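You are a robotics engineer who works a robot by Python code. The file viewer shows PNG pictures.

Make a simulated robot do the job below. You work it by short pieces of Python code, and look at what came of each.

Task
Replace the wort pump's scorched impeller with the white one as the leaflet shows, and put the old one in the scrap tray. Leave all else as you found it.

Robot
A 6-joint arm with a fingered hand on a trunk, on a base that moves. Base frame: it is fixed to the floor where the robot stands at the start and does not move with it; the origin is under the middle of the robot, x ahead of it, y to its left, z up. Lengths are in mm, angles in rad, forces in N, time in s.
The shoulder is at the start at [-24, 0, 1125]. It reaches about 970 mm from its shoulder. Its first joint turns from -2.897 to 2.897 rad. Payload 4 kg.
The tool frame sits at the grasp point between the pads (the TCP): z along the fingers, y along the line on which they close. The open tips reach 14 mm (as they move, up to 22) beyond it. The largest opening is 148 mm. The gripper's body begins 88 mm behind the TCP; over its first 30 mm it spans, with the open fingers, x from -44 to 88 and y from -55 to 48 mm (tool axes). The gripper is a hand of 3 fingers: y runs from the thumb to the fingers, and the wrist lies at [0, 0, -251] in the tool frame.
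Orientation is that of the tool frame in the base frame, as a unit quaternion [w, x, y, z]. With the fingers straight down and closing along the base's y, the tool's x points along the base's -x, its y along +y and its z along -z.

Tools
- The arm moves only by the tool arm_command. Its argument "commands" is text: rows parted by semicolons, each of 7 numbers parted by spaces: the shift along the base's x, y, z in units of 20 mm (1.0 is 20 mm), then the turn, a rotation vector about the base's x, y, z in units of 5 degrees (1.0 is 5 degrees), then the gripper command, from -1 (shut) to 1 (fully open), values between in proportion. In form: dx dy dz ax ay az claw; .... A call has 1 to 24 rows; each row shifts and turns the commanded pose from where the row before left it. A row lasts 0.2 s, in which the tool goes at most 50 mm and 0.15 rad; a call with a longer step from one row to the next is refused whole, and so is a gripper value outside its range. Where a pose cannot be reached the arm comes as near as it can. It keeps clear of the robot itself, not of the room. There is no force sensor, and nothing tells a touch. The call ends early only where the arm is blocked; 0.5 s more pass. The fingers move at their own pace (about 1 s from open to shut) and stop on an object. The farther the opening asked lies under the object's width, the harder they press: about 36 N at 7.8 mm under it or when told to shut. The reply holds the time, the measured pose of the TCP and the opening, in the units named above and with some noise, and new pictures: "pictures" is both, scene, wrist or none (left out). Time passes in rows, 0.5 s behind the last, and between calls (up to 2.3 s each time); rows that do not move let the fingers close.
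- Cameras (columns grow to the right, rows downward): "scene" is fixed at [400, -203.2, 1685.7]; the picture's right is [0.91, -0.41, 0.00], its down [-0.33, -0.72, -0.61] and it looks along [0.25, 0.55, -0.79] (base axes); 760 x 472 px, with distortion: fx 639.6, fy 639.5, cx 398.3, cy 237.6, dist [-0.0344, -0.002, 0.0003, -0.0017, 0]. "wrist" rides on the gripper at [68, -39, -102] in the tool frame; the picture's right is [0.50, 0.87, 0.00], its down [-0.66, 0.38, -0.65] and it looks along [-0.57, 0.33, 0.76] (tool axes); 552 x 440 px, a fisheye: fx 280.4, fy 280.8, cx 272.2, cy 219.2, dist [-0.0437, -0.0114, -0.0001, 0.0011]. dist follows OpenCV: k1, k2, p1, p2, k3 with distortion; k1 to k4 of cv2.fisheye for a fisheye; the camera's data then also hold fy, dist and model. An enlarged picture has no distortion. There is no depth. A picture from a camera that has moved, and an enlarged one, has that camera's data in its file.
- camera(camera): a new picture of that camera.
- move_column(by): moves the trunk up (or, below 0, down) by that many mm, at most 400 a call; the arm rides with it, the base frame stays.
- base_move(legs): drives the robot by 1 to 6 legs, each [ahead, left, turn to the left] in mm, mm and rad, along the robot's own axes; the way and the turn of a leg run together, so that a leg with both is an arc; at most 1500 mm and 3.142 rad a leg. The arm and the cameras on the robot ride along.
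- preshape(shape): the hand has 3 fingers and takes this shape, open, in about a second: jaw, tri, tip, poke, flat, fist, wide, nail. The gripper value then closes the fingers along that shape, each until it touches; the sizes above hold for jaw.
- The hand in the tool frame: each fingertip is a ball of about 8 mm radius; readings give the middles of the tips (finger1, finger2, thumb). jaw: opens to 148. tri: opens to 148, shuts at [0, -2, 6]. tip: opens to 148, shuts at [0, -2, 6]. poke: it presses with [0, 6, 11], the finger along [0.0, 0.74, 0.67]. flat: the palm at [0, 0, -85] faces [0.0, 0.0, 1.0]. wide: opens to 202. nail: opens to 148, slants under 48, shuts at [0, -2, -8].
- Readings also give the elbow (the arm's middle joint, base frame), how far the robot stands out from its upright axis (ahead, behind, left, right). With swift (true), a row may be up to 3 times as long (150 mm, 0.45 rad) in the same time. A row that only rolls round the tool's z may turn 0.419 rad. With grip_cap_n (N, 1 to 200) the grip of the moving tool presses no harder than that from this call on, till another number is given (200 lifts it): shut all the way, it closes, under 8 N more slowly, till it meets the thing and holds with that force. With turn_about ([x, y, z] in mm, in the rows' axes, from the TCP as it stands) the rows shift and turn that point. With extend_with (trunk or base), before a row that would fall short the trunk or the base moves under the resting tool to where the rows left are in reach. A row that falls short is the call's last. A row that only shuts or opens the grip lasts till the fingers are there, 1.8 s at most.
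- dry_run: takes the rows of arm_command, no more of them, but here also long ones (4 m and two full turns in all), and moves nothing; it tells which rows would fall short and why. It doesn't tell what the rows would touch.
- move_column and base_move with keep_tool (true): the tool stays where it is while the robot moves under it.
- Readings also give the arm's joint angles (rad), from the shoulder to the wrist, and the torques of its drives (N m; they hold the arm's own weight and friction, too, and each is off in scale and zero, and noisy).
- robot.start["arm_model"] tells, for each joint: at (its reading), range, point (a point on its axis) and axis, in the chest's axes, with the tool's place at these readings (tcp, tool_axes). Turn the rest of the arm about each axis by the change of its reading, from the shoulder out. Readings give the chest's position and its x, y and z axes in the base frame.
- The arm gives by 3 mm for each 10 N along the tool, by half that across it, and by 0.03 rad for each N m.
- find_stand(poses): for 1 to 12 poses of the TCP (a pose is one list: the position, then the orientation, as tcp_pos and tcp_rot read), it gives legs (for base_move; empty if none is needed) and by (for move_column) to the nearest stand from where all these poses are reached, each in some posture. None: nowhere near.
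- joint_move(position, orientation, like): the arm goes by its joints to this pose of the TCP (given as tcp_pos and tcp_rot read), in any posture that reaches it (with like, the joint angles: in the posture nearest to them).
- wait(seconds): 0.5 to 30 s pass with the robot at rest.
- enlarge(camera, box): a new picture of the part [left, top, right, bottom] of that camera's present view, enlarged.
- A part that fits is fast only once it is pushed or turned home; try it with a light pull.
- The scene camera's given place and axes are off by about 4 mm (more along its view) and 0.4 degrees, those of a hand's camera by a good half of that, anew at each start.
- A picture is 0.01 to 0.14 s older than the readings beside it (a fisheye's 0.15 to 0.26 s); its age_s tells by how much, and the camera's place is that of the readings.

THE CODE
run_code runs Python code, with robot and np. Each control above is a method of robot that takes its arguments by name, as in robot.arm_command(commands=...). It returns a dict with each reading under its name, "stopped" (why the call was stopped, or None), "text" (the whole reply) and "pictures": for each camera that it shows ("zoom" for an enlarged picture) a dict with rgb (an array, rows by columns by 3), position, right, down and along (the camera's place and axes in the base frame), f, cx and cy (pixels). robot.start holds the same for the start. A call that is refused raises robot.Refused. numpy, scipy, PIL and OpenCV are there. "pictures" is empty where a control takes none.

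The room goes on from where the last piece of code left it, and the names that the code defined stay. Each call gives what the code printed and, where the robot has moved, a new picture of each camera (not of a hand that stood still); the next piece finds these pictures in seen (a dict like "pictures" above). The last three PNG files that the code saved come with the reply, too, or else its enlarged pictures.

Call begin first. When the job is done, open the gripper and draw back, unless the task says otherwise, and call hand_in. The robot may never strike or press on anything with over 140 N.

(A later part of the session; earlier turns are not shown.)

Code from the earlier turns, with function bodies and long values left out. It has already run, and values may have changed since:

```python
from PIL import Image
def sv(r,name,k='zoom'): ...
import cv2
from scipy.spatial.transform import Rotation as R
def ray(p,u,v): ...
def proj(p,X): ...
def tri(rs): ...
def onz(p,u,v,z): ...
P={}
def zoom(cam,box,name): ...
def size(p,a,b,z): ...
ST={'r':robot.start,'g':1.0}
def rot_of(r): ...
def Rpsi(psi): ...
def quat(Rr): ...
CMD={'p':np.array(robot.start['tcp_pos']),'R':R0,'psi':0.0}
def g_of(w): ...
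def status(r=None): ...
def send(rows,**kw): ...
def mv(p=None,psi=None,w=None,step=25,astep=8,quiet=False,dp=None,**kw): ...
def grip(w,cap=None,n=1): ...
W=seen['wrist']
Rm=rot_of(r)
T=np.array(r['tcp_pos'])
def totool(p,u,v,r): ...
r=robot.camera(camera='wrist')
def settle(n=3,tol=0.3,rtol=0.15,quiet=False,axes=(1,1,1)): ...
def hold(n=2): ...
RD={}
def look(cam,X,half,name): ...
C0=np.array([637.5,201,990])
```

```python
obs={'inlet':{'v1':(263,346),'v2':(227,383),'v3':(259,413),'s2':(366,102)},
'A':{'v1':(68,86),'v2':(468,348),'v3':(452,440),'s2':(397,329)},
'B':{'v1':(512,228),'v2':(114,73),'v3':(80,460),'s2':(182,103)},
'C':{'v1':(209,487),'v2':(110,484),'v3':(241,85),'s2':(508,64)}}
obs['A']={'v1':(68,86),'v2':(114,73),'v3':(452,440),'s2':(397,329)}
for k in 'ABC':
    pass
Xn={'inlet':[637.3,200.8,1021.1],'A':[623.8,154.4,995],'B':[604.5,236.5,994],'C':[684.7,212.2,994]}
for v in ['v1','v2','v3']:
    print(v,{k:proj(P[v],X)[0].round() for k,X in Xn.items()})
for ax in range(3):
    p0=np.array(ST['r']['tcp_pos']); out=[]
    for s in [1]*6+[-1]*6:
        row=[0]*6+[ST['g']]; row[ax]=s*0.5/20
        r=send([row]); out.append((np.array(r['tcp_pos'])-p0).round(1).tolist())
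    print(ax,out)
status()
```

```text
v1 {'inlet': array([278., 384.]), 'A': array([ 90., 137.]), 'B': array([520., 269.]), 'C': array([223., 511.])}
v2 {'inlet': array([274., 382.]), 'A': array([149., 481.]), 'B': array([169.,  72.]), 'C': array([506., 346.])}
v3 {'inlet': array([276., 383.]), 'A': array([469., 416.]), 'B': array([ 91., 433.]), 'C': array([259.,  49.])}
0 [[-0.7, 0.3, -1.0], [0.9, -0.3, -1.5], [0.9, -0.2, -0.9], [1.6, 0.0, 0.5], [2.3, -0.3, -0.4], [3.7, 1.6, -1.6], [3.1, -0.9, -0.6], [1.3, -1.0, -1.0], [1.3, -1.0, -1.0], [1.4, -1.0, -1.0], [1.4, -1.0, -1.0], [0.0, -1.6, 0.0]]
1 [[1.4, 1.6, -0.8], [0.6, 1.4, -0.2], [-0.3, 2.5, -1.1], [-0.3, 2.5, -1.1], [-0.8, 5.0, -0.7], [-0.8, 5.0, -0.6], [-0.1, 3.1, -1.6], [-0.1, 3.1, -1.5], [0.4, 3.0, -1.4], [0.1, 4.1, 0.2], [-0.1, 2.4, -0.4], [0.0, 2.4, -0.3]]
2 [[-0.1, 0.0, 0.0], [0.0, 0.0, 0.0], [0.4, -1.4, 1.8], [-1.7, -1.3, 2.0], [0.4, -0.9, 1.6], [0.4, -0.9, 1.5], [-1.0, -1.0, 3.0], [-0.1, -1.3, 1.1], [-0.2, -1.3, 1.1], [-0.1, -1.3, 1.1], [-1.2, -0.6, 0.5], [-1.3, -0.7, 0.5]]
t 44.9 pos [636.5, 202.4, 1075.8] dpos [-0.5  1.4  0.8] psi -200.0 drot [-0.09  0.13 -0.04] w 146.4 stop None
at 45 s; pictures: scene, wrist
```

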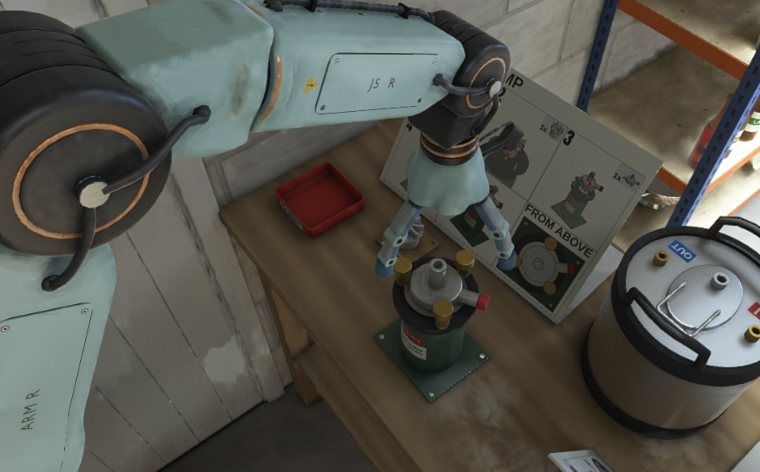

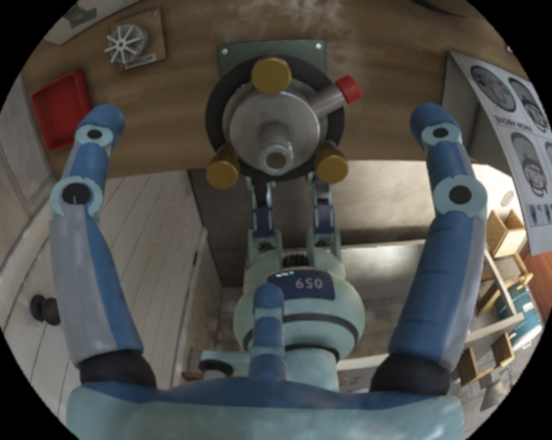

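```python
box=[225,105,325,205]
def wz(): 
    p=robot.enlarge(camera='wrist',box=box)['pictures']['zoom']; return p
def gray(p): return cv2.cvtColor(p['rgb'],cv2.COLOR_RGB2GRAY).astype(np.float32)
hold(2); p0=wz(); g0=gray(p0)
u,v=proj(p0,[637.3,200.8,1021])[0]; print(u,v,p0['f'])
u,v=int(u),int(v)-30
tm=g0[v-90:v+90,u-90:u+90]
def track(p):
    res=cv2.matchTemplate(gray(p),tm,cv2.TM_CCOEFF_NORMED); _,m,_,(x,y)=cv2.minMaxLoc(res)
    dx=(res[y,x+1]-res[y,x-1])/(2*(2*res[y,x]-res[y,x-1]-res[y,x+1])); dy=(res[y+1,x]-res[y-1,x])/(2*(2*res[y,x]-res[y-1,x]-res[y+1,x]))
    return x+dx+90,y+dy+90
ref=onz(p0,*track(p0),1021)
res=[]
for ax in range(2):
    c=np.zeros(3)
    for s in [1]*4+[-1]*8+[1]*4:
        row=[0]*6+[ST['g']]; row[ax]=s*0.5/20; c[ax]+=s*.5
        r=send([row,[0]*6+[ST['g']]]); p=wz()
        e=(rot_of(r)*CMD['R'].inv()).as_rotvec(degrees=True)
        res.append(np.r_[np.array(r['tcp_pos'])-c,e])
        print(c[:2],(ref-onz(p0,*track(p),1021))[:2].round(2),(np.array(r['tcp_pos'])-CMD['p']).round(1),(p['position']-p0['position']).round(1))
res=np.array(res);print(res.mean(0),res.std(0))
```

```text
291.41058168945676 268.93689376706567 1413.4
[0.5 0. ] [-0.    0.01] [2.1 1.2 0. ] [ 0.  -0.6  0.2]
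[1. 0.] [ 0.88 -0.42] [ 1.4  1.  -0.1] [ 2.2 -1.3 -1. ]
[1.5 0. ] [1.98 0.29] [2.6 1.1 0.5] [ 2.6 -1.6 -0.4]
[2. 0.] [2.34 0.16] [2.8 1.1 0. ] [ 2.3 -0.6  0. ]
[1.5 0. ] [2.88 0.32] [ 3.4  0.3 -0.9] [ 1.8 -0.5 -0.9]
[1. 0.] [3.08 0.08] [ 2.8  0.9 -0.9] [ 2.3 -1.1 -0.8]
[0.5 0. ] [ 1.74 -0.24] [ 0.9  0.4 -0.1] [ 0.4 -1.5 -1.1]
[0. 0.] [ 1.6  -0.41] [ 0.7  1.  -0.4] [ 0.2 -0.8 -1.2]
[-0.5  0. ] [ 0.71 -0.03] [ 0.7  1.1 -0.4] [ 0.2 -0.8 -1.1]
[-1.  0.] [ 0.69 -0.02] [-0.1  0.9 -0.9] [-0.3 -0.8 -1.6]
[-1.5  0. ] [-0.21  0.42] [-0.1  0.9 -0.9] [-0.3 -0.8 -1.6]
[-2.  0.] [-0.23  0.43] [-0.1  0.9 -0.9] [-0.3 -0.8 -1.7]
[-1.5  0. ] [-0.23  0.42] [-0.1  0.9 -0.9] [-0.3 -0.8 -1.7]
[-1.  0.] [-0.23  0.42] [-0.1  0.9 -0.9] [-0.3 -0.8 -1.7]
[-0.5  0. ] [-0.19  0.4 ] [0.3 0.7 0.3] [-0.8 -1.5 -0.4]
[0. 0.] [ 0.66 -0.01] [0.3 0.7 0.3] [-0.8 -1.5 -0.5]
[0.  0.5] [ 0.69 -0.02] [0.3 0.7 0.3] [-0.8 -1.5 -0.4]
[0. 1.] [1.02 0.76] [1.1 1.4 1.1] [ 1.5  0.4 -0.7]
[0.  1.5] [1.07 0.88] [ 0.   2.1 -0.4] [ 0.1 -0.4 -1.2]
[0. 2.] [0.45 2.04] [ 1.2  3.6 -0.4] [0.8 1.6 0. ]
[0.  1.5] [0.51 2.25] [ 1.1  3.5 -0.4] [ 0.8  1.5 -0.1]
[0. 1.] [1.3  1.94] [0.4 2.5 0.1] [ 0.8 -0.2 -0.6]
[0.  0.5] [1.43 1.79] [0.3 2.5 0.1] [ 0.7 -0.2 -0.7]
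[0. 0.] [1.42 1.8 ] [ 0.4  2.4 -0.1] [ 1.3  0.2 -0.9]
[ 0.  -0.5] [0.97 0.98] [ 0.4  2.4 -0.1] [ 1.4  0.2 -0.8]
[ 0. -1.] [1.29 0.09] [ 1.4  0.8 -1.3] [ 1.9 -1.9  0.3]
[ 0.  -1.5] [ 1.45 -0.3 ] [ 0.8  0.6 -0.7] [ 1.4 -1.9 -0.8]
[ 0. -2.] [ 1.06 -1.14] [ 0.4 -0.3 -1.1] [ 0.6 -4.3 -0.9]
[ 0.  -1.5] [ 0.14 -0.74] [-0.7 -0.4  0.2] [-0.9 -2.4 -0.3]
[ 0. -1.] [ 0.35 -1.29] [-0.6 -0.5  0.2] [-0.8 -2.5 -0.3]
[ 0.  -0.5] [ 0.65 -0.65] [ 0.7 -0.1 -1.4] [-0.3 -1.5 -0.7]
[0. 0.] [ 0.76 -0.46] [ 0.7 -0.2 -1.4] [-0.3 -1.6 -0.8]
[ 6.37793750e+02  2.02093750e+02  1.07464062e+03 -9.29287042e-02
  1.32715944e-01 -3.58689248e-02] [6.20955665e-01 6.75896396e-01 5.99926753e-01 4.16333634e-17
 8.32667268e-17 1.38777878e-17]
at 62 s; pictures: scene, wrist, 171_zoom.png, 173_zoom.png, 175_zoom.png
```

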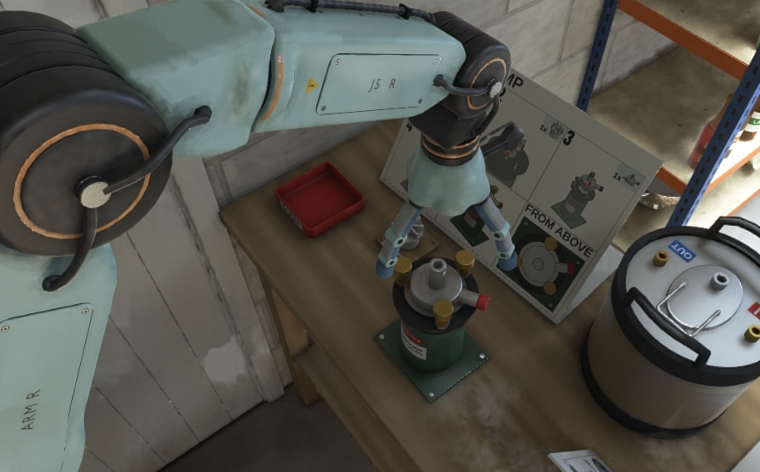

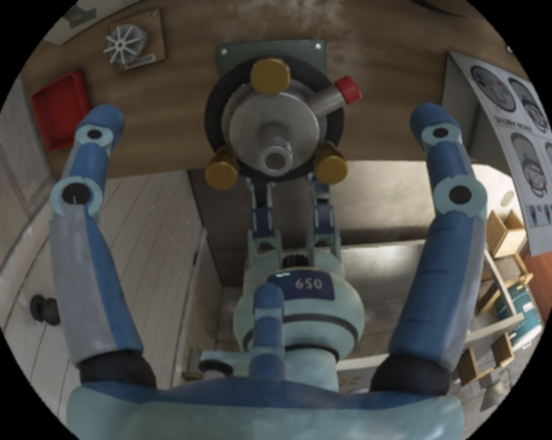

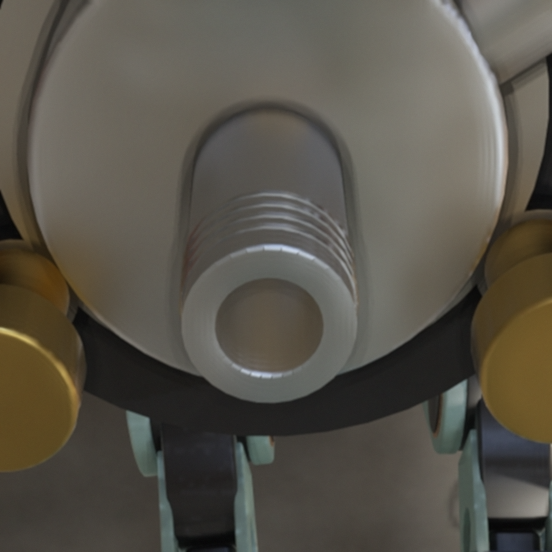

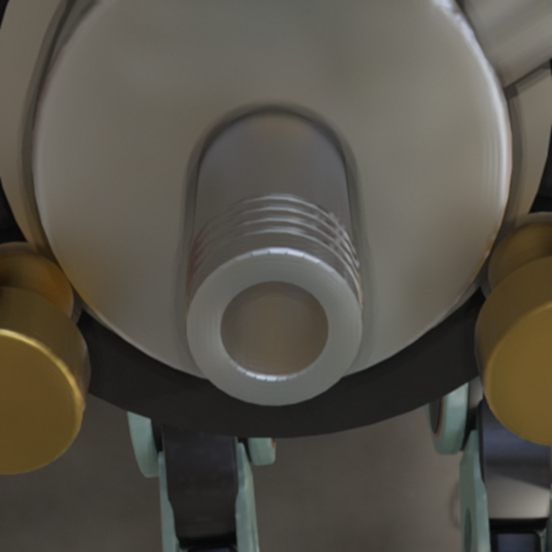

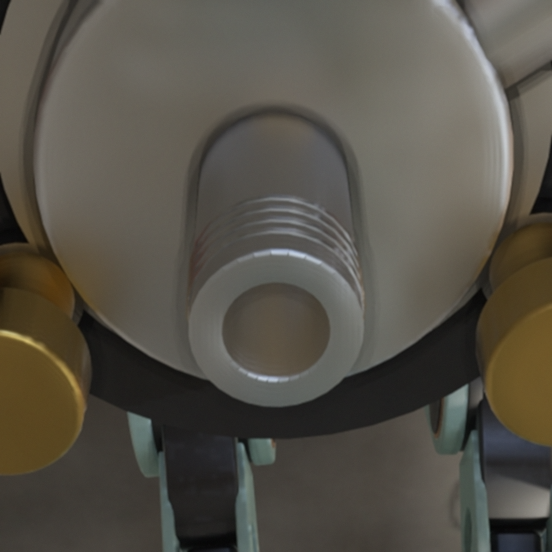

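```python
CMD['p']=np.array([637.8,202.1,1074.6])
LOG=[]
mv([660,185,1120],psi=-150); hold(); look('wrist',C0,70,'v4')
mv([620,225,1120],psi=-50); hold(); look('wrist',C0,70,'v5')
mv([600,170,1060],psi=30); hold(); look('wrist',C0,80,'v6')
for v in ['v4','v5','v6']:
    print(v,{k:proj(P[v],X)[0].round() for k,X in Xn.items()})
```

```text
t 63.6 pos [660.2, 185.0, 1120.2] dpos [0.2 0.  0.2] psi -150.0 drot [ 0.14 -0.08 -0.09] w 146.4 stop None
t 67.1 pos [619.3, 224.3, 1120.2] dpos [-0.7 -0.7  0.2] psi -50.0 drot [ 0.46 -0.09  0.05] w 146.4 stop None
t 70.1 pos [599.6, 171.0, 1059.9] dpos [-0.4  1.  -0.1] psi 30.0 drot [0.21 0.53 0.02] w 146.4 stop None
v4 {'inlet': array([291., 374.]), 'A': array([349., 492.]), 'B': array([119., 280.]), 'C': array([433., 197.])}
v5 {'inlet': array([281., 368.]), 'A': array([104., 332.]), 'B': array([375., 142.]), 'C': array([388., 451.])}
v6 {'inlet': array([284., 374.]), 'A': array([220., 115.]), 'B': array([480., 346.]), 'C': array([165., 405.])}
at 71 s; pictures: scene, wrist, v4.png, v5.png, v6.png
```

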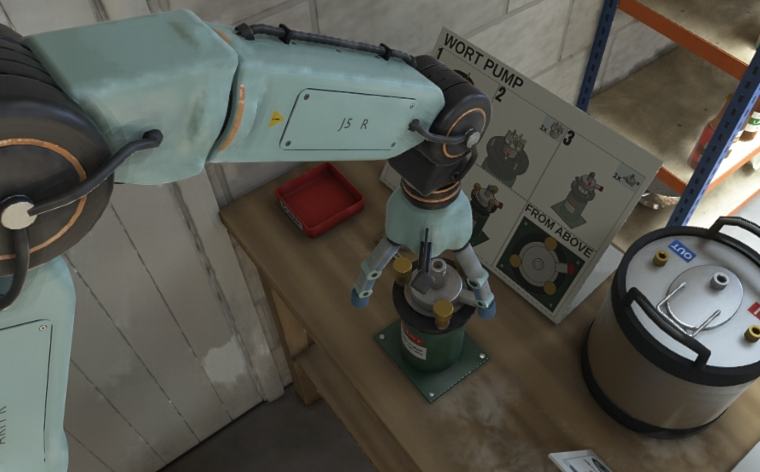

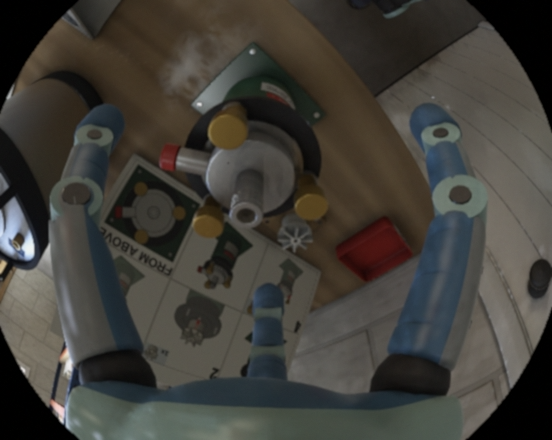

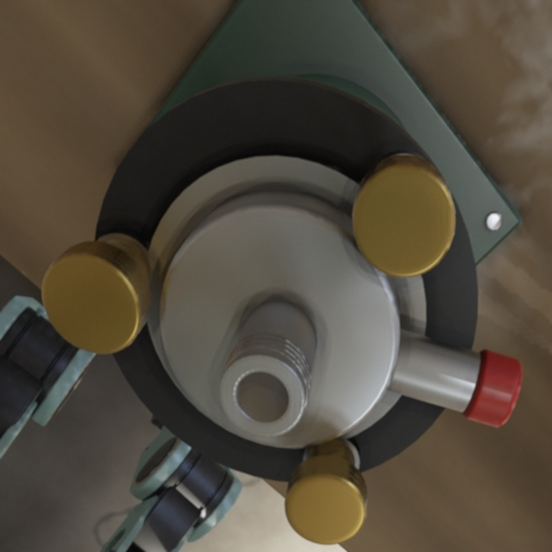

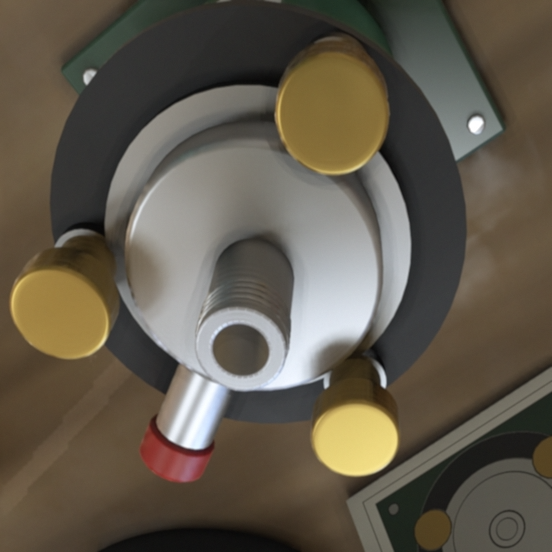

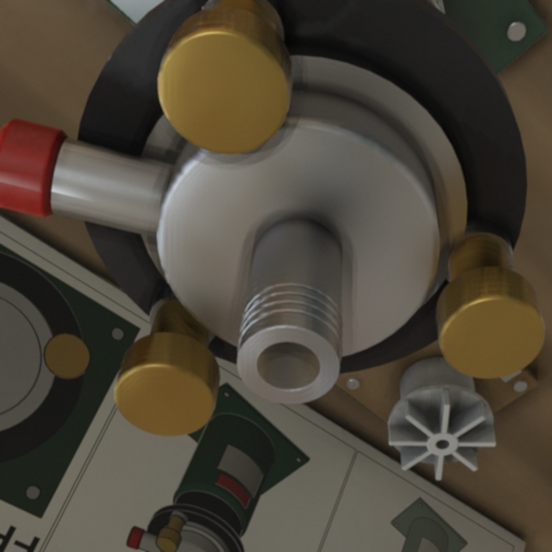

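```python
from scipy.optimize import least_squares
obs={'inlet':{'v1':(263,346),'v2':(227,383),'v3':(259,413),'v4':(262,396),'v5':(241,349),'v6':(288,365),'s2':(366,102),'w1':(277,368),'s0':(373,91)},
'A':{'v1':(68,87),'v2':(110,484),'v3':(452,440),'v4':(326,509),'v5':(60,314),'v6':(224,92),'s2':(397,329),'w1':(180,240)},
'B':{'v1':(512,228),'v2':(114,73),'v3':(80,460),'v4':(90,303),'v5':(331,114),'v6':(492,335),'s2':(182,103),'w1':(405,272)},
'C':{'v1':(209,487),'v2':(468,348),'v3':(241,85),'v4':(404,221),'v5':(355,439),'v6':(165,399),'s2':(508,64),'w1':(194,349)},
'scrF':{'s0':(357,430),'w0':(142,59),'v5':(90,77)},
'scrL':{'s0':(227,279),'w0':(290,93),'v5':(476,124),'v6':(516,31)},
'scrR':{'s0':(490,329),'w0':(94,147),'v4':(493,221)},
'imp':{'s3':(363,163),'w1':(415,146),'v6':(442,444)}}
X0={**Xn,'scrF':[606,133,794],'scrL':[576,251,796],'scrR':[705,157,795],'imp':[691,405,844]}
names=list(obs); views=['w0','v1','v2','v3','v4','v5','v6']
def adj(p,dc,dpose=None,scene=False):
    q=dict(p); A=np.stack([p['right'],p['down'],p['along']],1).astype(float)
    U,_,Vt=np.linalg.svd(A); A=U@Vt
    pos=np.array(p['position'],float)+A@dc[:3]; A=A@R.from_rotvec(np.radians(dc[3:6])).as_matrix()
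    if dpose is not None:
        pos=pos+dpose[:3]; A=R.from_rotvec(np.radians(dpose[3:])).as_matrix()@A
    q['position']=pos; q['right'],q['down'],q['along']=A.T; return q
def resid(x):
    dw=x[:6]; ds=x[6:12]; dp=x[12:12+6*len(views)].reshape(-1,6); Xs=x[12+6*len(views):].reshape(-1,3)
    out=[dw[:3]/2.5,dw[3:]/.3,ds[:3]/4,ds[3:]/.4,(dp[:,:3]/.5).ravel(),(dp[:,3:]/.15).ravel()]
    for k,X in zip(names,Xs):
        for v,uv in obs[k].items():
            if v[0]=='s': q=adj(P[v],ds)
            else: q=adj(P[v],dw,dp[views.index('w0' if v=='w1' else v)])
            out.append((proj(q,X)[0]-uv)/1.5)
    return np.concatenate(out)
x0=np.r_[np.zeros(12+6*len(views)),np.array([X0[k] for k in names]).ravel()]
s=least_squares(resid,x0)
x=s.x; DW=x[:6]; DS=x[6:12]; print('DW',DW.round(2),'DS',DS.round(2)); print(x[12:12+6*len(views)].reshape(-1,6).round(2))
cov=np.linalg.inv(s.jac.T@s.jac); sd=np.sqrt(np.diag(cov))
XP=dict(zip(names,x[12+6*len(views):].reshape(-1,3)))
for i,k in enumerate(names): print(k,XP[k].round(1),sd[12+6*len(views)+3*i:][:3].round(1))
print('rms',np.sqrt(np.mean(s.fun[12+6*len(views):]**2))*1.5, np.abs(s.fun).max())
c=(XP['A']+XP['B']+XP['C'])/3; print(c)
for k in 'ABC': d=XP[k]-c; print(k,np.hypot(*d[:2]),np.degrees(np.arctan2(d[1],d[0])))
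```

```text
DW [12.93  7.51  2.75  1.47 -1.78 -3.89] DS [-37.43  -0.77  12.03  -0.28   2.28  -0.68]
[[ 1.26  0.41  2.43  1.01 -1.19 -0.96]
 [-0.97 -0.78  0.    0.02  0.32  0.07]
 [-2.04  0.19  0.03  0.07  0.24 -0.29]
 [ 0.04  0.08  0.3  -0.48  0.07 -0.1 ]
 [-0.66  1.65  0.18 -0.65 -1.02 -0.22]
 [ 6.35  0.23  3.84  0.05  3.39  2.65]
 [-3.49 -2.13 -6.64  0.43 -2.3  -0.69]]
inlet [ 630.3  198.3 1026.4] [0.3 0.3 2.5]
A [ 618.4  152.  1001.9] [0.4 0.4 2.5]
B [595.6 230.8 999.2] [0.4 0.4 2.6]
C [676.6 210.8 999.4] [0.4 0.4 2.6]
scrF [583.2 115.6 834.4] [0.7 0.7 3. ]
scrL [613.8 259.  750.4] [0.8 1.  3.7]
scrR [696.4 155.2 805.2] [0.8 0.8 3.4]
imp [698.3 403.9 833.9] [1.5 2.3 3.8]
rms 12.905221406277978 48.322861915640566
[ 630.1867995   197.86614996 1000.14306329]
A 47.35016373825731 -104.45506251514493
B 47.748641746484054 136.4200076203134
C 48.17815595874294 15.573890357121678
at 71 s; pictures: none, as the robot has not moved
```

```python
X0['scrK']=[675,274,795]
for v in ['v4','v5','v6']:
    print(v,{k:proj(P[v],X0[k])[0].round() for k in ['scrF','scrL','scrR','scrK']})
obs['scrF']={'s0':(357,430),'w0':(142,59)}
obs['scrL']={'s0':(227,279),'w0':(290,93)}
obs['scrR']={'s0':(490,329),'w0':(94,147)}
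for v,uv in [('v4',(493,221)),('v5',(90,77)),('v5',(476,124)),('v6',(516,31))]:
    k=min(['scrF','scrL','scrR','scrK'],key=lambda k:np.linalg.norm(proj(P[v],X0[k])[0]-uv))
    if k in obs: obs[k][v]=uv
def runba():
    global DW,DS,XP,s,names
    names=list(obs)
    x0=np.r_[np.zeros(12+6*len(views)),np.array([X0[k] for k in names]).ravel()]
    s=least_squares(resid,x0)
    x=s.x; DW=x[:6]; DS=x[6:12]; print('DW',DW.round(2),'DS',DS.round(2)); print(x[12:12+6*len(views)].reshape(-1,6).round(2))
    cov=np.linalg.inv(s.jac.T@s.jac); sd=np.sqrt(np.diag(cov)); print(sd[:12].round(2))
    XP=dict(zip(names,x[12+6*len(views):].reshape(-1,3)))
    for i,k in enumerate(names): print(k,XP[k].round(1),sd[12+6*len(views)+3*i:][:3].round(1))
    print('rms',np.sqrt(np.mean(s.fun[12+6*len(views):]**2))*1.5, np.abs(s.fun).max())
runba()
c=(XP['A']+XP['B']+XP['C'])/3; print(c)
for k in 'ABC': d=XP[k]-c; print(k,np.hypot(*d[:2]),np.degrees(np.arctan2(d[1],d[0])))
```

```text
v4 {'scrF': array([358., 347.]), 'scrL': array([161., 152.]), 'scrR': array([514., 194.]), 'scrK': array([318., -56.])}
v5 {'scrF': array([134.,  97.]), 'scrL': array([ 376., -106.]), 'scrR': array([280., 292.]), 'scrK': array([503., 139.])}
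v6 {'scrF': array([ 292., -198.]), 'scrL': array([506.,  48.]), 'scrR': array([121.,   8.]), 'scrK': array([334., 195.])}
DW [ 2.7   1.15  1.04 -0.06  0.13  0.12] DS [-1.3  -0.42  0.29 -0.13 -0.22  0.35]
[[ 0.   -0.12 -0.04 -0.05  0.02  0.02]
 [ 0.02  0.25  0.76  0.1  -0.06  0.07]
 [-0.57 -0.14  0.12 -0.02  0.14 -0.13]
 [-0.02 -0.57  0.13 -0.16  0.05  0.05]
 [-0.02  0.25 -0.29  0.11  0.01 -0.02]
 [ 0.28  0.46 -0.26  0.17 -0.11  0.09]
 [ 0.32 -0.15 -0.41 -0.1  -0.08 -0.08]]
[0.53 1.57 1.71 0.14 0.14 0.15 2.06 2.45 3.   0.16 0.14 0.19]
inlet [ 631.3  198.6 1024.8] [0.3 0.3 2.5]
A [617.6 152.5 998.9] [0.4 0.4 2.6]
B [598.4 233.5 998.4] [0.4 0.4 2.6]
C [678.3 209.8 998.6] [0.4 0.4 2.6]
scrF [596.  128.5 807.3] [0.8 0.8 3.3]
scrL [568.  244.4 809.1] [0.9 1.4 3.6]
scrR [694.2 151.9 806.5] [0.8 0.8 3.5]
imp [682.6 395.4 854.8] [1.3 2.1 3.7]
rms 0.7007028102856505 1.5162419414131503
[631.4429249  198.58818461 998.62470111]
A 48.10319182675973 -106.6720431587944
B 48.08806935411196 133.4500527363315
C 48.18436451764221 13.404568116117742
at 71 s; pictures: none, as the robot has not moved
```

```python
from PIL import ImageDraw
def cal(p):
    return adj(p,DS) if abs(p['position'][2]-1685.7)<1 else adj(p,DW)
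def circ(c,r,n=72):
    t=np.linspace(0,2*np.pi,n+1); return np.array(c)+np.stack([r*np.cos(t),r*np.sin(t),0*t],1)
def overlay(name,circles,out=None,sc=1.6,p=None,pts=()):
    q=p or cal(P[name]); im=Image.fromarray(q['rgb']); im=im.resize((int(im.width*sc),int(im.height*sc)),Image.BICUBIC); d=ImageDraw.Draw(im)
    cols=['cyan','lime','magenta','yellow','red','white']
    for i,cc in enumerate(circles):
        uv=(proj(q,circ(cc[0],cc[1]))+.5)*sc-.5
        for a in uv: d.point(tuple(a),fill=cols[i%6]); d.point((a[0]+1,a[1]),fill=cols[i%6])
    for X in pts:
        a=(proj(q,X)[0]+.5)*sc-.5; d.line([a[0]-5,a[1],a[0]+5,a[1]],fill='red'); d.line([a[0],a[1]-5,a[0],a[1]+5],fill='red')
    im.save(out or name+'_o.png')
PC=np.array([631.4,198.6])
NUT={k:XP[k][:2].copy() for k in 'ABC'}
def at(xy,z): return np.array([xy[0],xy[1],z])
def rfit(obsl,c0,r0,z0,fix=()):
    # points on one horizontal circle: obsl=[(view,u,v)]
    def f(x):
        o=[]
        for v,u,w in obsl:
            X=onz(cal(P[v]),u,w,x[1]); o.append(np.linalg.norm(X[:2]-c0)-x[0])
        return o
    s=least_squares(f,[r0,z0]); return s.x.round(1),np.round(s.fun,1)
print('flange top',rfit([('s2',131,250),('s2',582,240),('s2',370,63),('s2',350,445),('v3',10,230),('v3',507,230),('v2',492,215),('v1',9,190)],PC,58,960))
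print('cover rim',rfit([('s2',193,240),('s2',300,368),('v3',75,260),('v2',48,230),('v2',240,48),('v1',270,8),('v1',77,210)],PC,40,965))
print('nut top',rfit([('s2',344,330),('s2',450,330),('s2',397,286),('v2',110,528),('v2',55,482),('v3',80,509),('v3',23,455)],NUT['A'],12,998))
cs=[(at(PC,1024.8),10.5),(at(PC,985),33),(at(PC,964),40),(at(PC,960),57)]
for k in 'ABC': cs+=[(at(NUT[k],998.6),12),(at(NUT[k],984.6),12),(at(NUT[k],965),7.5)]
overlay('s2',cs); overlay('w1',cs,sc=2)
```

```text
flange top (array([ 58. , 960.7]), array([-0.5, -0.1, -0.4, -0.2,  0.8, -0.7,  1.2, -0.1]))
cover rim (array([ 42.1, 966.1]), array([-0.4,  0. ,  1.1, -1. , -0.1,  0.2,  0.2]))
nut top (array([122.9, 850.5]), array([-33.9, -30.3, -18.5,   3.3, -11.5,  46.3,  44.7]))
at 71 s; pictures: s2_o.png, w1_o.png
```

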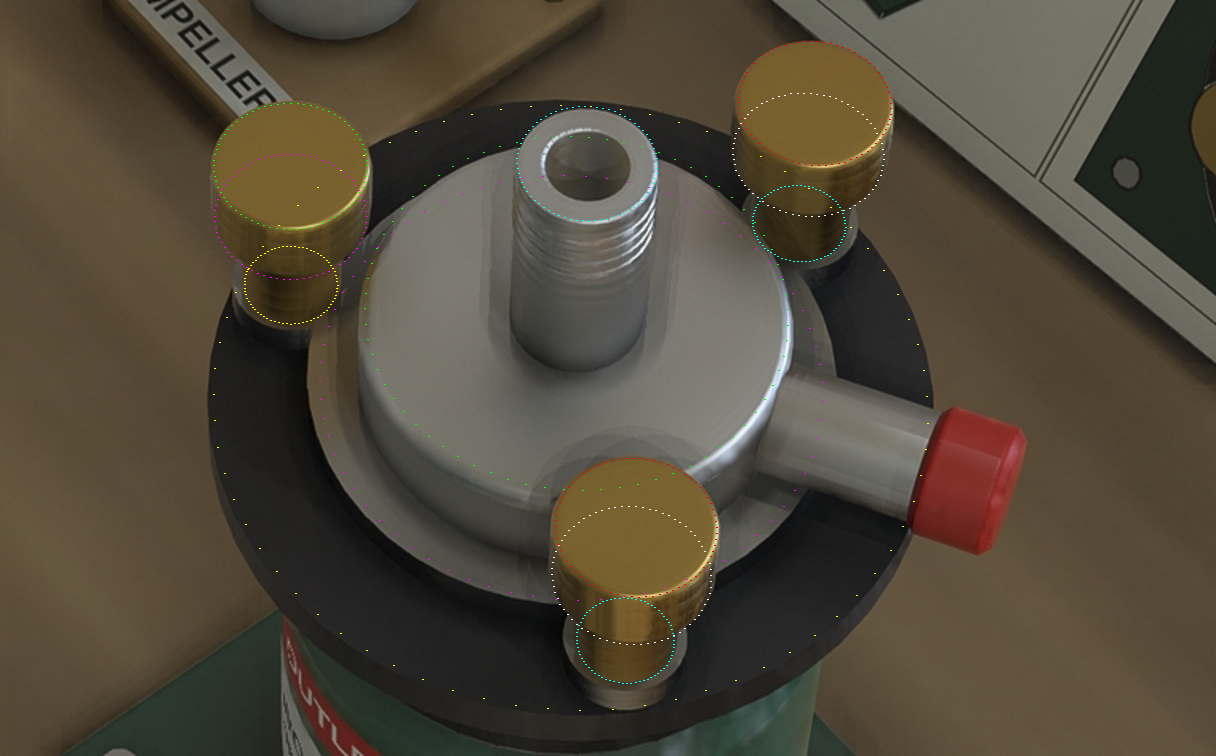

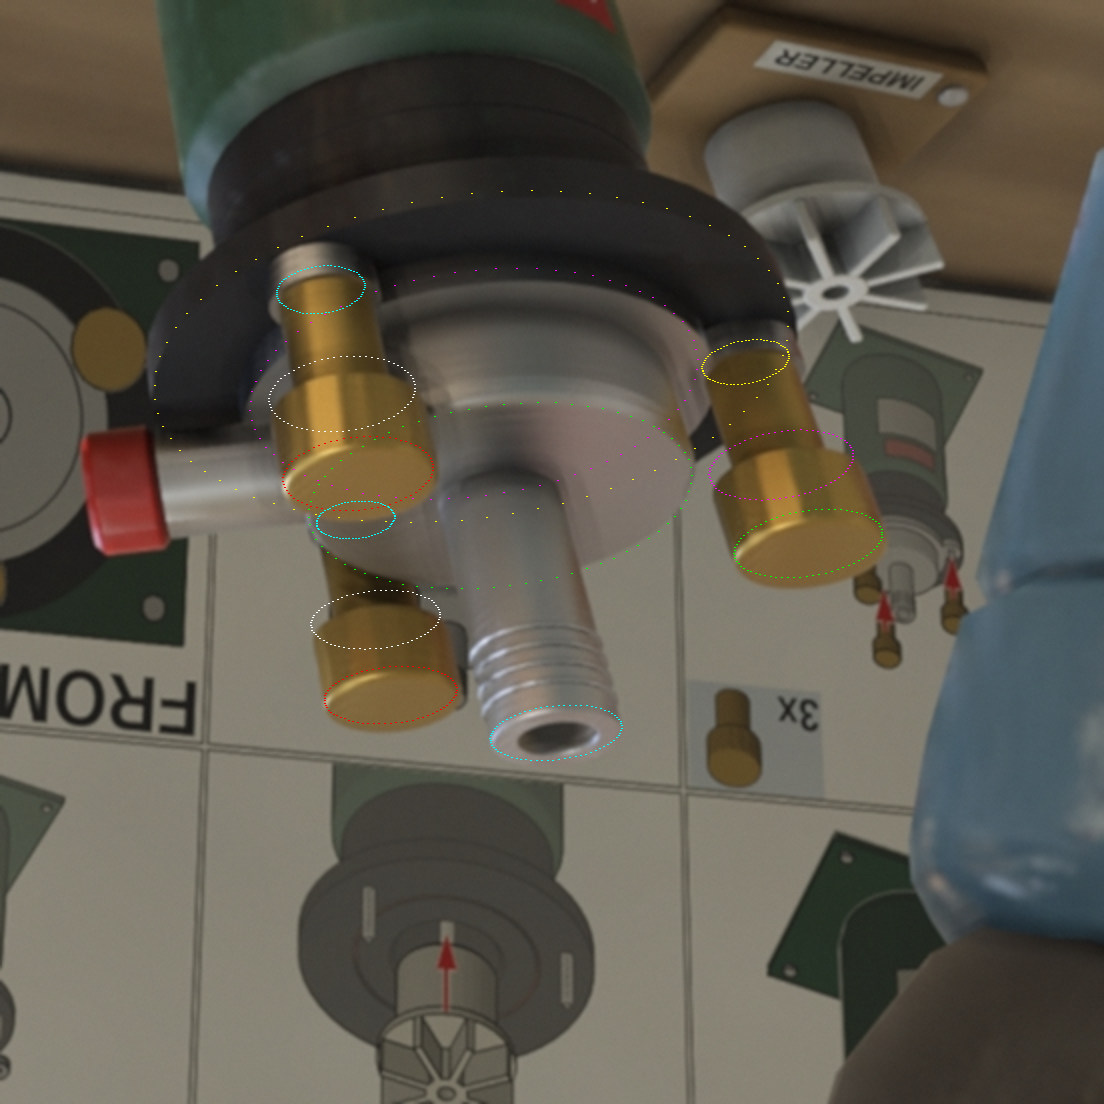

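```python
mv([NUT['A'][0],NUT['A'][1],1075],psi=-16.7)
grip(6,cap=20); hold()
mv(at(NUT['A'],1022),step=12); hold()
look('wrist',at(NUT['A'],995),60,'t1'); look('scene',at(NUT['A'],995),40,'t2')
for i in range(14):
    r=mv(dp=[0,0,-1],quiet=True); r=hold(1)
    print(CMD['p'][2],r['tcp_pos'],r['joint torques'],[t[2] for t in r['fingertips']])
    if r['tcp_pos'][2]-CMD['p'][2]>2.2: break
look('scene',at(NUT['A'],995),40,'t3')
```

```text
t 72.3 pos [617.4, 153.7, 1073.8] dpos [-0.2  1.2 -1.2] psi -16.7 drot [ 0.21 -0.15 -0.1 ] w 146.4 stop None
t 75.7 pos [617.6, 153.6, 1073.7] dpos [-0.   1.1 -1.3] psi -16.7 drot [ 0.1  -0.13  0.02] w 8.7 stop None
  tips [[6.0, 2.7, 2.8], [-6.0, 1.1, 3.0], [-0.4, -9.8, 4.1]]
t 77.6 pos [616.4, 154.0, 1021.9] dpos [-1.2  1.5 -0.1] psi -16.7 drot [ 0.11 -0.02  0.02] w 6.7 stop None
1021.0 [616.6, 153.4, 1020.2] [0.07, -17.21, 0.04, -6.5, -0.03, 0.06, -0.03] [6.5, 5.6, 5.9]
1020.0 [616.9, 153.4, 1018.9] [0.19, -17.13, -0.03, -6.3, -0.08, 0.12, 0.03] [6.5, 5.6, 5.9]
1019.0 [616.9, 153.4, 1018.9] [0.03, -17.0, 0.14, -6.16, -0.13, 0.11, 0.04] [6.5, 5.6, 5.9]
1018.0 [616.5, 154.0, 1018.1] [-0.43, -17.12, 0.16, -6.34, -0.08, 0.05, 0.0] [6.5, 5.6, 5.9]
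1017.0 [616.9, 152.8, 1018.0] [-0.55, -16.98, -0.11, -6.38, -0.08, -0.01, 0.02] [6.5, 5.6, 5.9]
1016.0 [616.2, 153.1, 1015.7] [-0.18, -17.5, 0.12, -6.13, -0.1, 0.02, -0.02] [6.5, 5.6, 5.9]
1015.0 [617.4, 152.7, 1015.2] [-0.08, -16.89, -0.37, -6.21, -0.11, 0.02, 0.01] [6.5, 5.6, 5.9]
1014.0 [617.4, 152.7, 1015.2] [-0.46, -17.39, 0.17, -6.63, -0.11, 0.09, -0.05] [6.5, 5.6, 5.9]
1013.0 [617.5, 152.8, 1014.9] [0.06, -16.42, -0.15, -5.56, -0.04, 0.16, 0.03] [6.5, 5.6, 5.9]
1012.0 [617.5, 152.8, 1014.8] [-0.41, -15.05, 0.0, -4.56, -0.15, 0.14, 0.0] [6.5, 5.6, 5.9]
at 86 s; pictures: scene, wrist, t1.png, t2.png, t3.png
```

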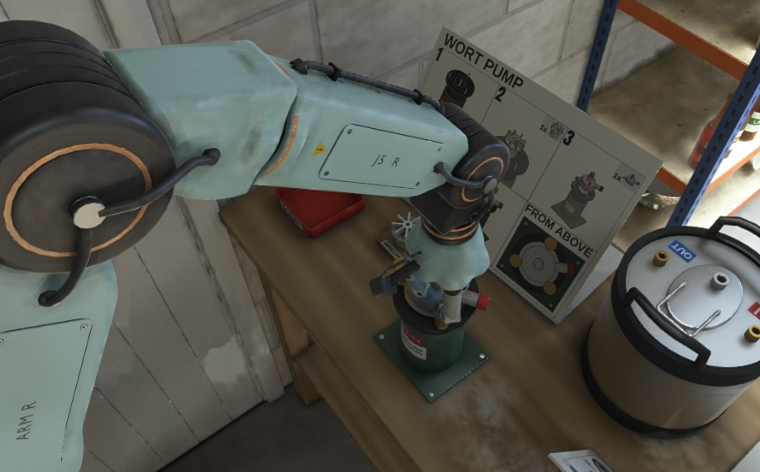

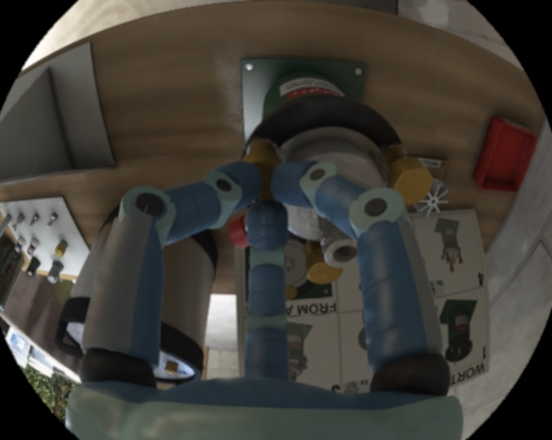

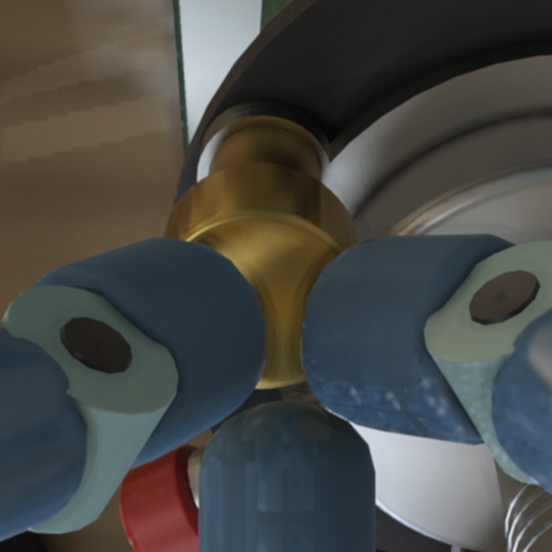

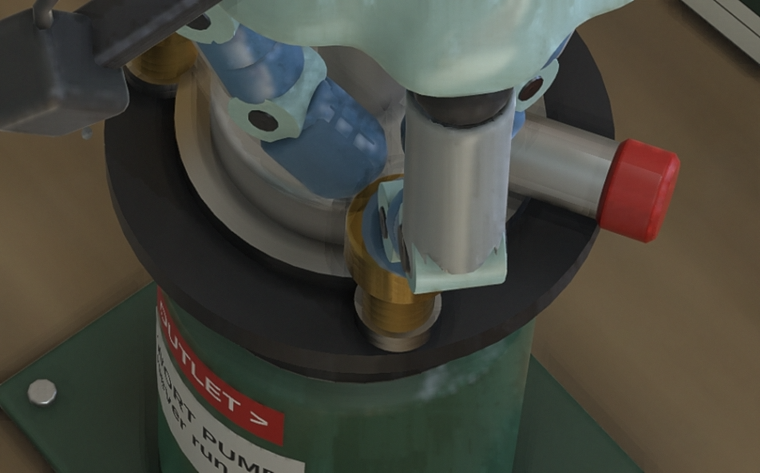

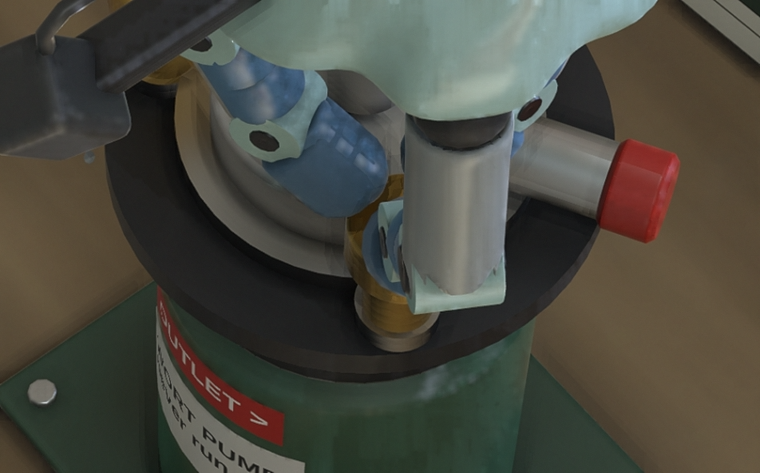

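```python
def tq(r=None): return np.array((r or ST['r'])['joint torques'])
def rep(r=None):
    r=r or ST['r']; print(CMD['p'].round(1),round(CMD['psi'],1),'d',(np.array(r['tcp_pos'])-CMD['p']).round(1),'rz',round((rot_of(r)*CMD['R'].inv()).as_rotvec(degrees=True)[2],2),'w',r['grip_width'],'tq',r['joint torques'])
mv(dp=[0,0,12]); grip(38); hold(2)
mv(at(NUT['A'],999.8),step=6); hold(); rep()
look('wrist',at(NUT['A'],985),60,'t1')
grip(0,cap=20); hold(3); rep(); print(ST['r']['fingertips'])
look('wrist',at(NUT['A'],985),60,'t2')
for i in range(3):
    mv(dp=[0,0,1],quiet=True); hold(1); rep()
look('wrist',at(NUT['A'],985),60,'t3')
```

```text
t 86.2 pos [617.2, 153.6, 1024.1] dpos [-0.4  1.1  0.1] psi -16.7 drot [ 0.1  -0.13  0.02] w 6.9 stop None
t 86.9 pos [617.4, 153.6, 1023.9] dpos [-0.2  1.1 -0.1] psi -16.7 drot [ 0.1  -0.13  0.02] w 38.2 stop None
  tips [[22.6, 12.2, 5.7], [-23.0, 13.2, 5.7], [0.2, -26.5, 5.6]]
t 88.7 pos [616.8, 152.3, 999.7] dpos [-0.8 -0.2 -0.1] psi -16.7 drot [0.   0.   0.02] w 38.7 stop None
[617.6 152.5 999.8] -16.7 d [-0.8 -0.2  0.3] rz 0.02 w 38.7 tq [-0.02, -17.9, 0.37, -6.07, -0.04, 0.02, 0.02]
t 90.5 pos [616.5, 152.2, 999.7] dpos [-1.1 -0.3 -0.1] psi -16.7 drot [0.   0.   0.15] w 21.1 stop None
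  tips [[13.2, 7.2, 4.9], [-15.0, 9.4, 6.4], [0.1, -19.7, 6.2]]
[617.6 152.5 999.8] -16.7 d [-1.  -0.4 -0.1] rz 0.02 w 21.1 tq [-0.4, -18.24, 0.48, -6.87, -0.02, -0.16, -0.03]
[[13.2, 7.2, 4.9], [-15.0, 9.4, 6.4], [-0.1, -18.5, 6.4]]
[ 617.6  152.5 1000.8] -16.7 d [-1.  -0.  -0.9] rz 0.02 w 21.1 tq [-0.87, -20.64, -0.04, -8.49, 0.18, -0.55, 0.06]
[ 617.6  152.5 1001.8] -16.7 d [-1.1 -0.1 -1.8] rz 0.02 w 21.1 tq [-0.54, -21.46, 0.15, -9.43, 0.11, -0.33, 0.01]
[ 617.6  152.5 1002.8] -16.7 d [-1.  -0.1 -2.8] rz 0.02 w 21.1 tq [-0.51, -22.16, -0.07, -9.51, -0.11, -0.41, 0.0]
at 94 s; pictures: scene, wrist, t1.png, t2.png, t3.png
```

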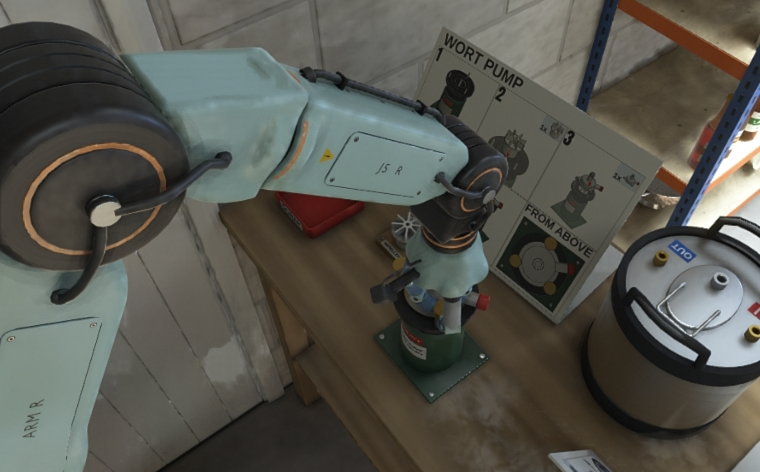

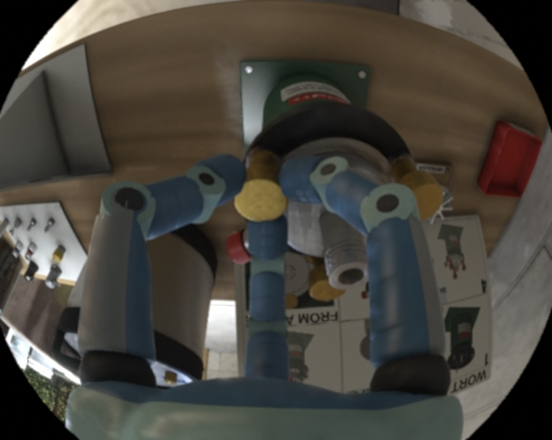

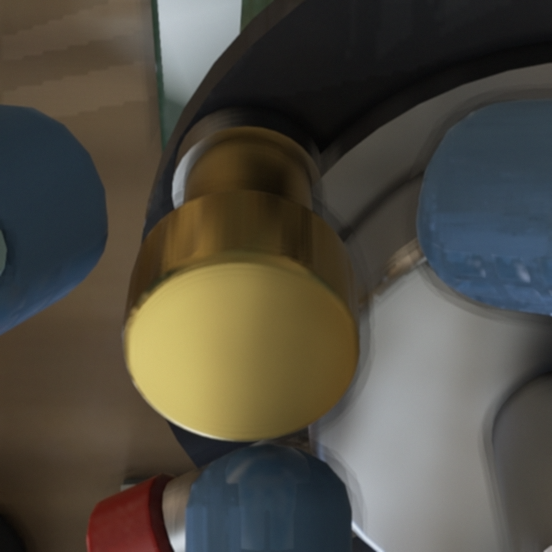

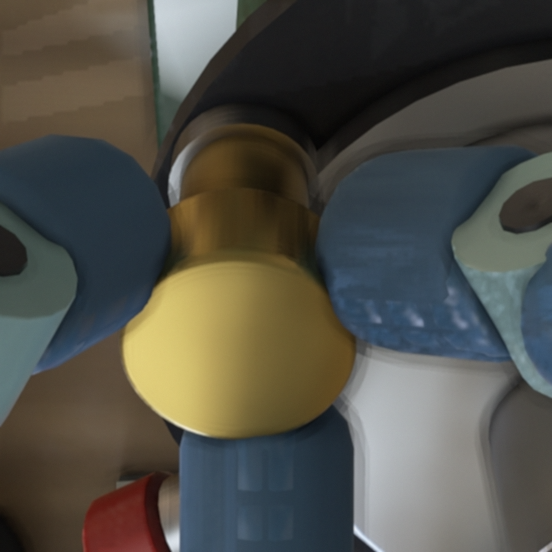

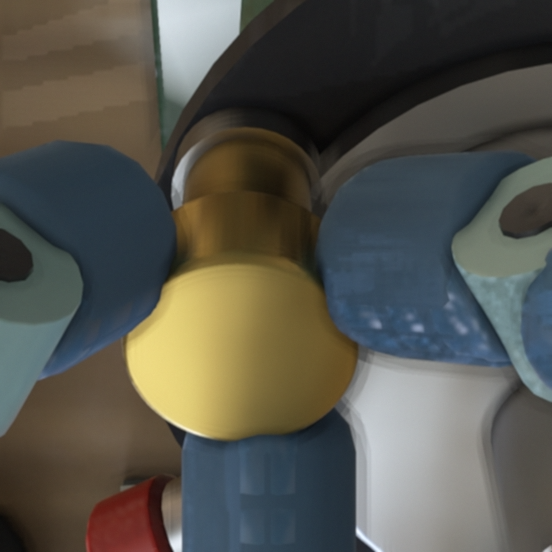

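```python
mv(at(NUT['A'],999.8),quiet=True); hold(1); rep()
for i in range(5):
    mv(psi=CMD['psi']+5,quiet=True); hold(1); rep()
look('wrist',at(NUT['A'],985),70,'t1')
look('scene',at(NUT['A'],995),40,'t2')
```

```text
[617.6 152.5 999.8] -16.7 d [-1.   0.1  0.2] rz 0.15 w 20.6 tq [0.09, -18.46, -0.23, -7.92, -0.23, -0.06, 0.11]
[617.6 152.5 999.8] -11.7 d [-1.3 -0.1  0. ] rz -0.01 w 21.0 tq [0.87, -19.32, 0.03, -8.17, -0.36, -0.71, -0.04]
[617.6 152.5 999.8] -6.7 d [-1.9  0.3 -0.4] rz -0.07 w 21.0 tq [0.67, -19.15, 0.16, -8.16, -0.47, -0.62, 0.0]
[617.6 152.5 999.8] -1.7 d [-2.   0.5 -0.3] rz -0.48 w 20.5 tq [-0.72, -18.94, -0.14, -8.98, -0.08, -1.0, 0.12]
[617.6 152.5 999.8] 3.3 d [-2.1  0.4 -0.3] rz -0.21 w 20.5 tq [-0.5, -19.39, -0.14, -8.72, 0.04, -1.06, -0.09]
[617.6 152.5 999.8] 8.3 d [-2.3  0.3 -0.2] rz -0.04 w 20.5 tq [-0.74, -19.05, -0.08, -8.93, 0.04, -1.09, -0.01]
at 99 s; pictures: scene, wrist, t1.png, t2.png
```

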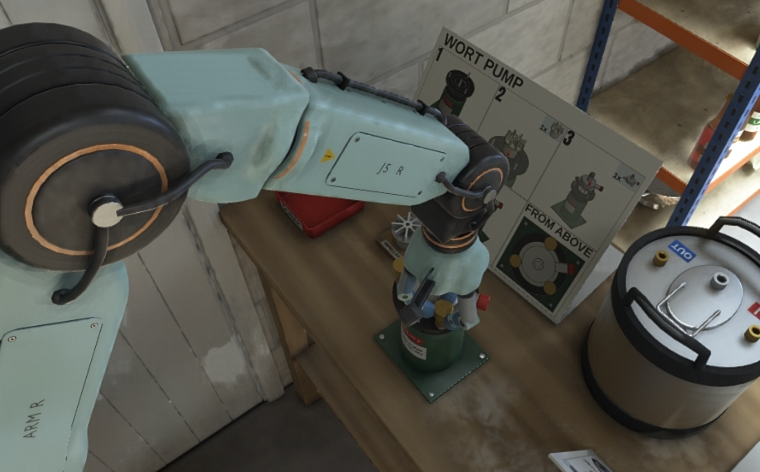

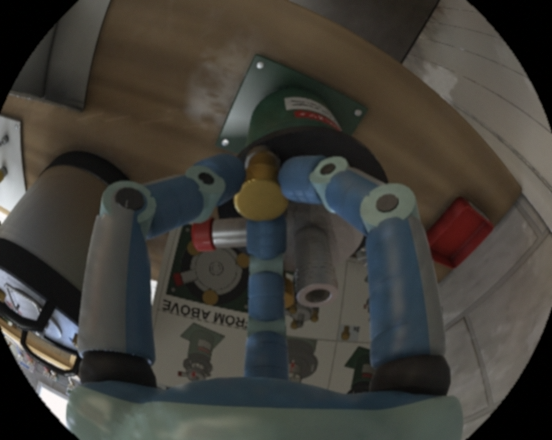

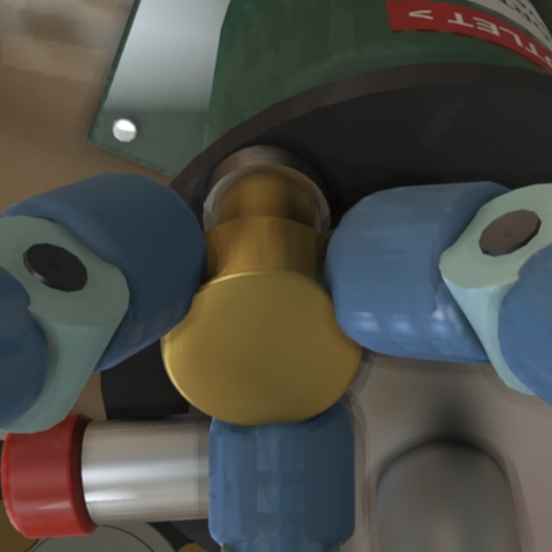

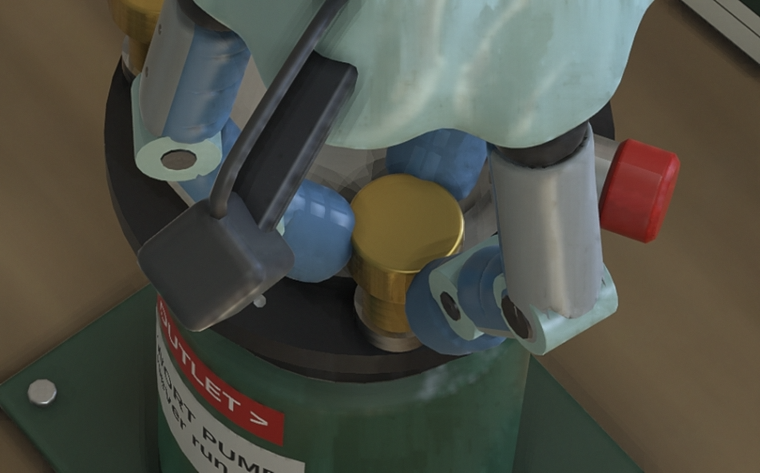

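```python
def pulltest(n=3):
    hold(1); t0=(tq()+tq(hold(1)))/2; z0=ST['r']['tcp_pos'][2]
    mv(dp=[0,0,n],step=1.5,quiet=True); hold(1); t1=(tq()+tq(hold(1)))/2
    F=-((t1[1]-t0[1])/0.48+(t1[3]-t0[3])/0.33)/2
    dz=ST['r']['tcp_pos'][2]-z0
    print('  pull: F %.1f dz %.1f w %.1f'%(F,dz,ST['r']['grip_width']),t1.round(2))
    return F,dz
F,dz=pulltest(3); rep()
look('wrist',at(NUT['A'],985),70,'t1')
mv(dp=[0,0,-3],quiet=True)
```

```text
pull: F 5.8 dz 1.6 w 21.1 [-4.100e-01 -2.250e+01 -2.400e-01 -1.072e+01  3.000e-02 -9.300e-01
 -1.000e-02]
[ 617.6  152.5 1002.8] 8.3 d [-1.  -0.2 -1.6] rz -0.04 w 21.1 tq [-0.36, -22.46, -0.27, -10.61, 0.02, -0.88, 0.0]
at 102 s; pictures: scene, wrist, t1.png
```

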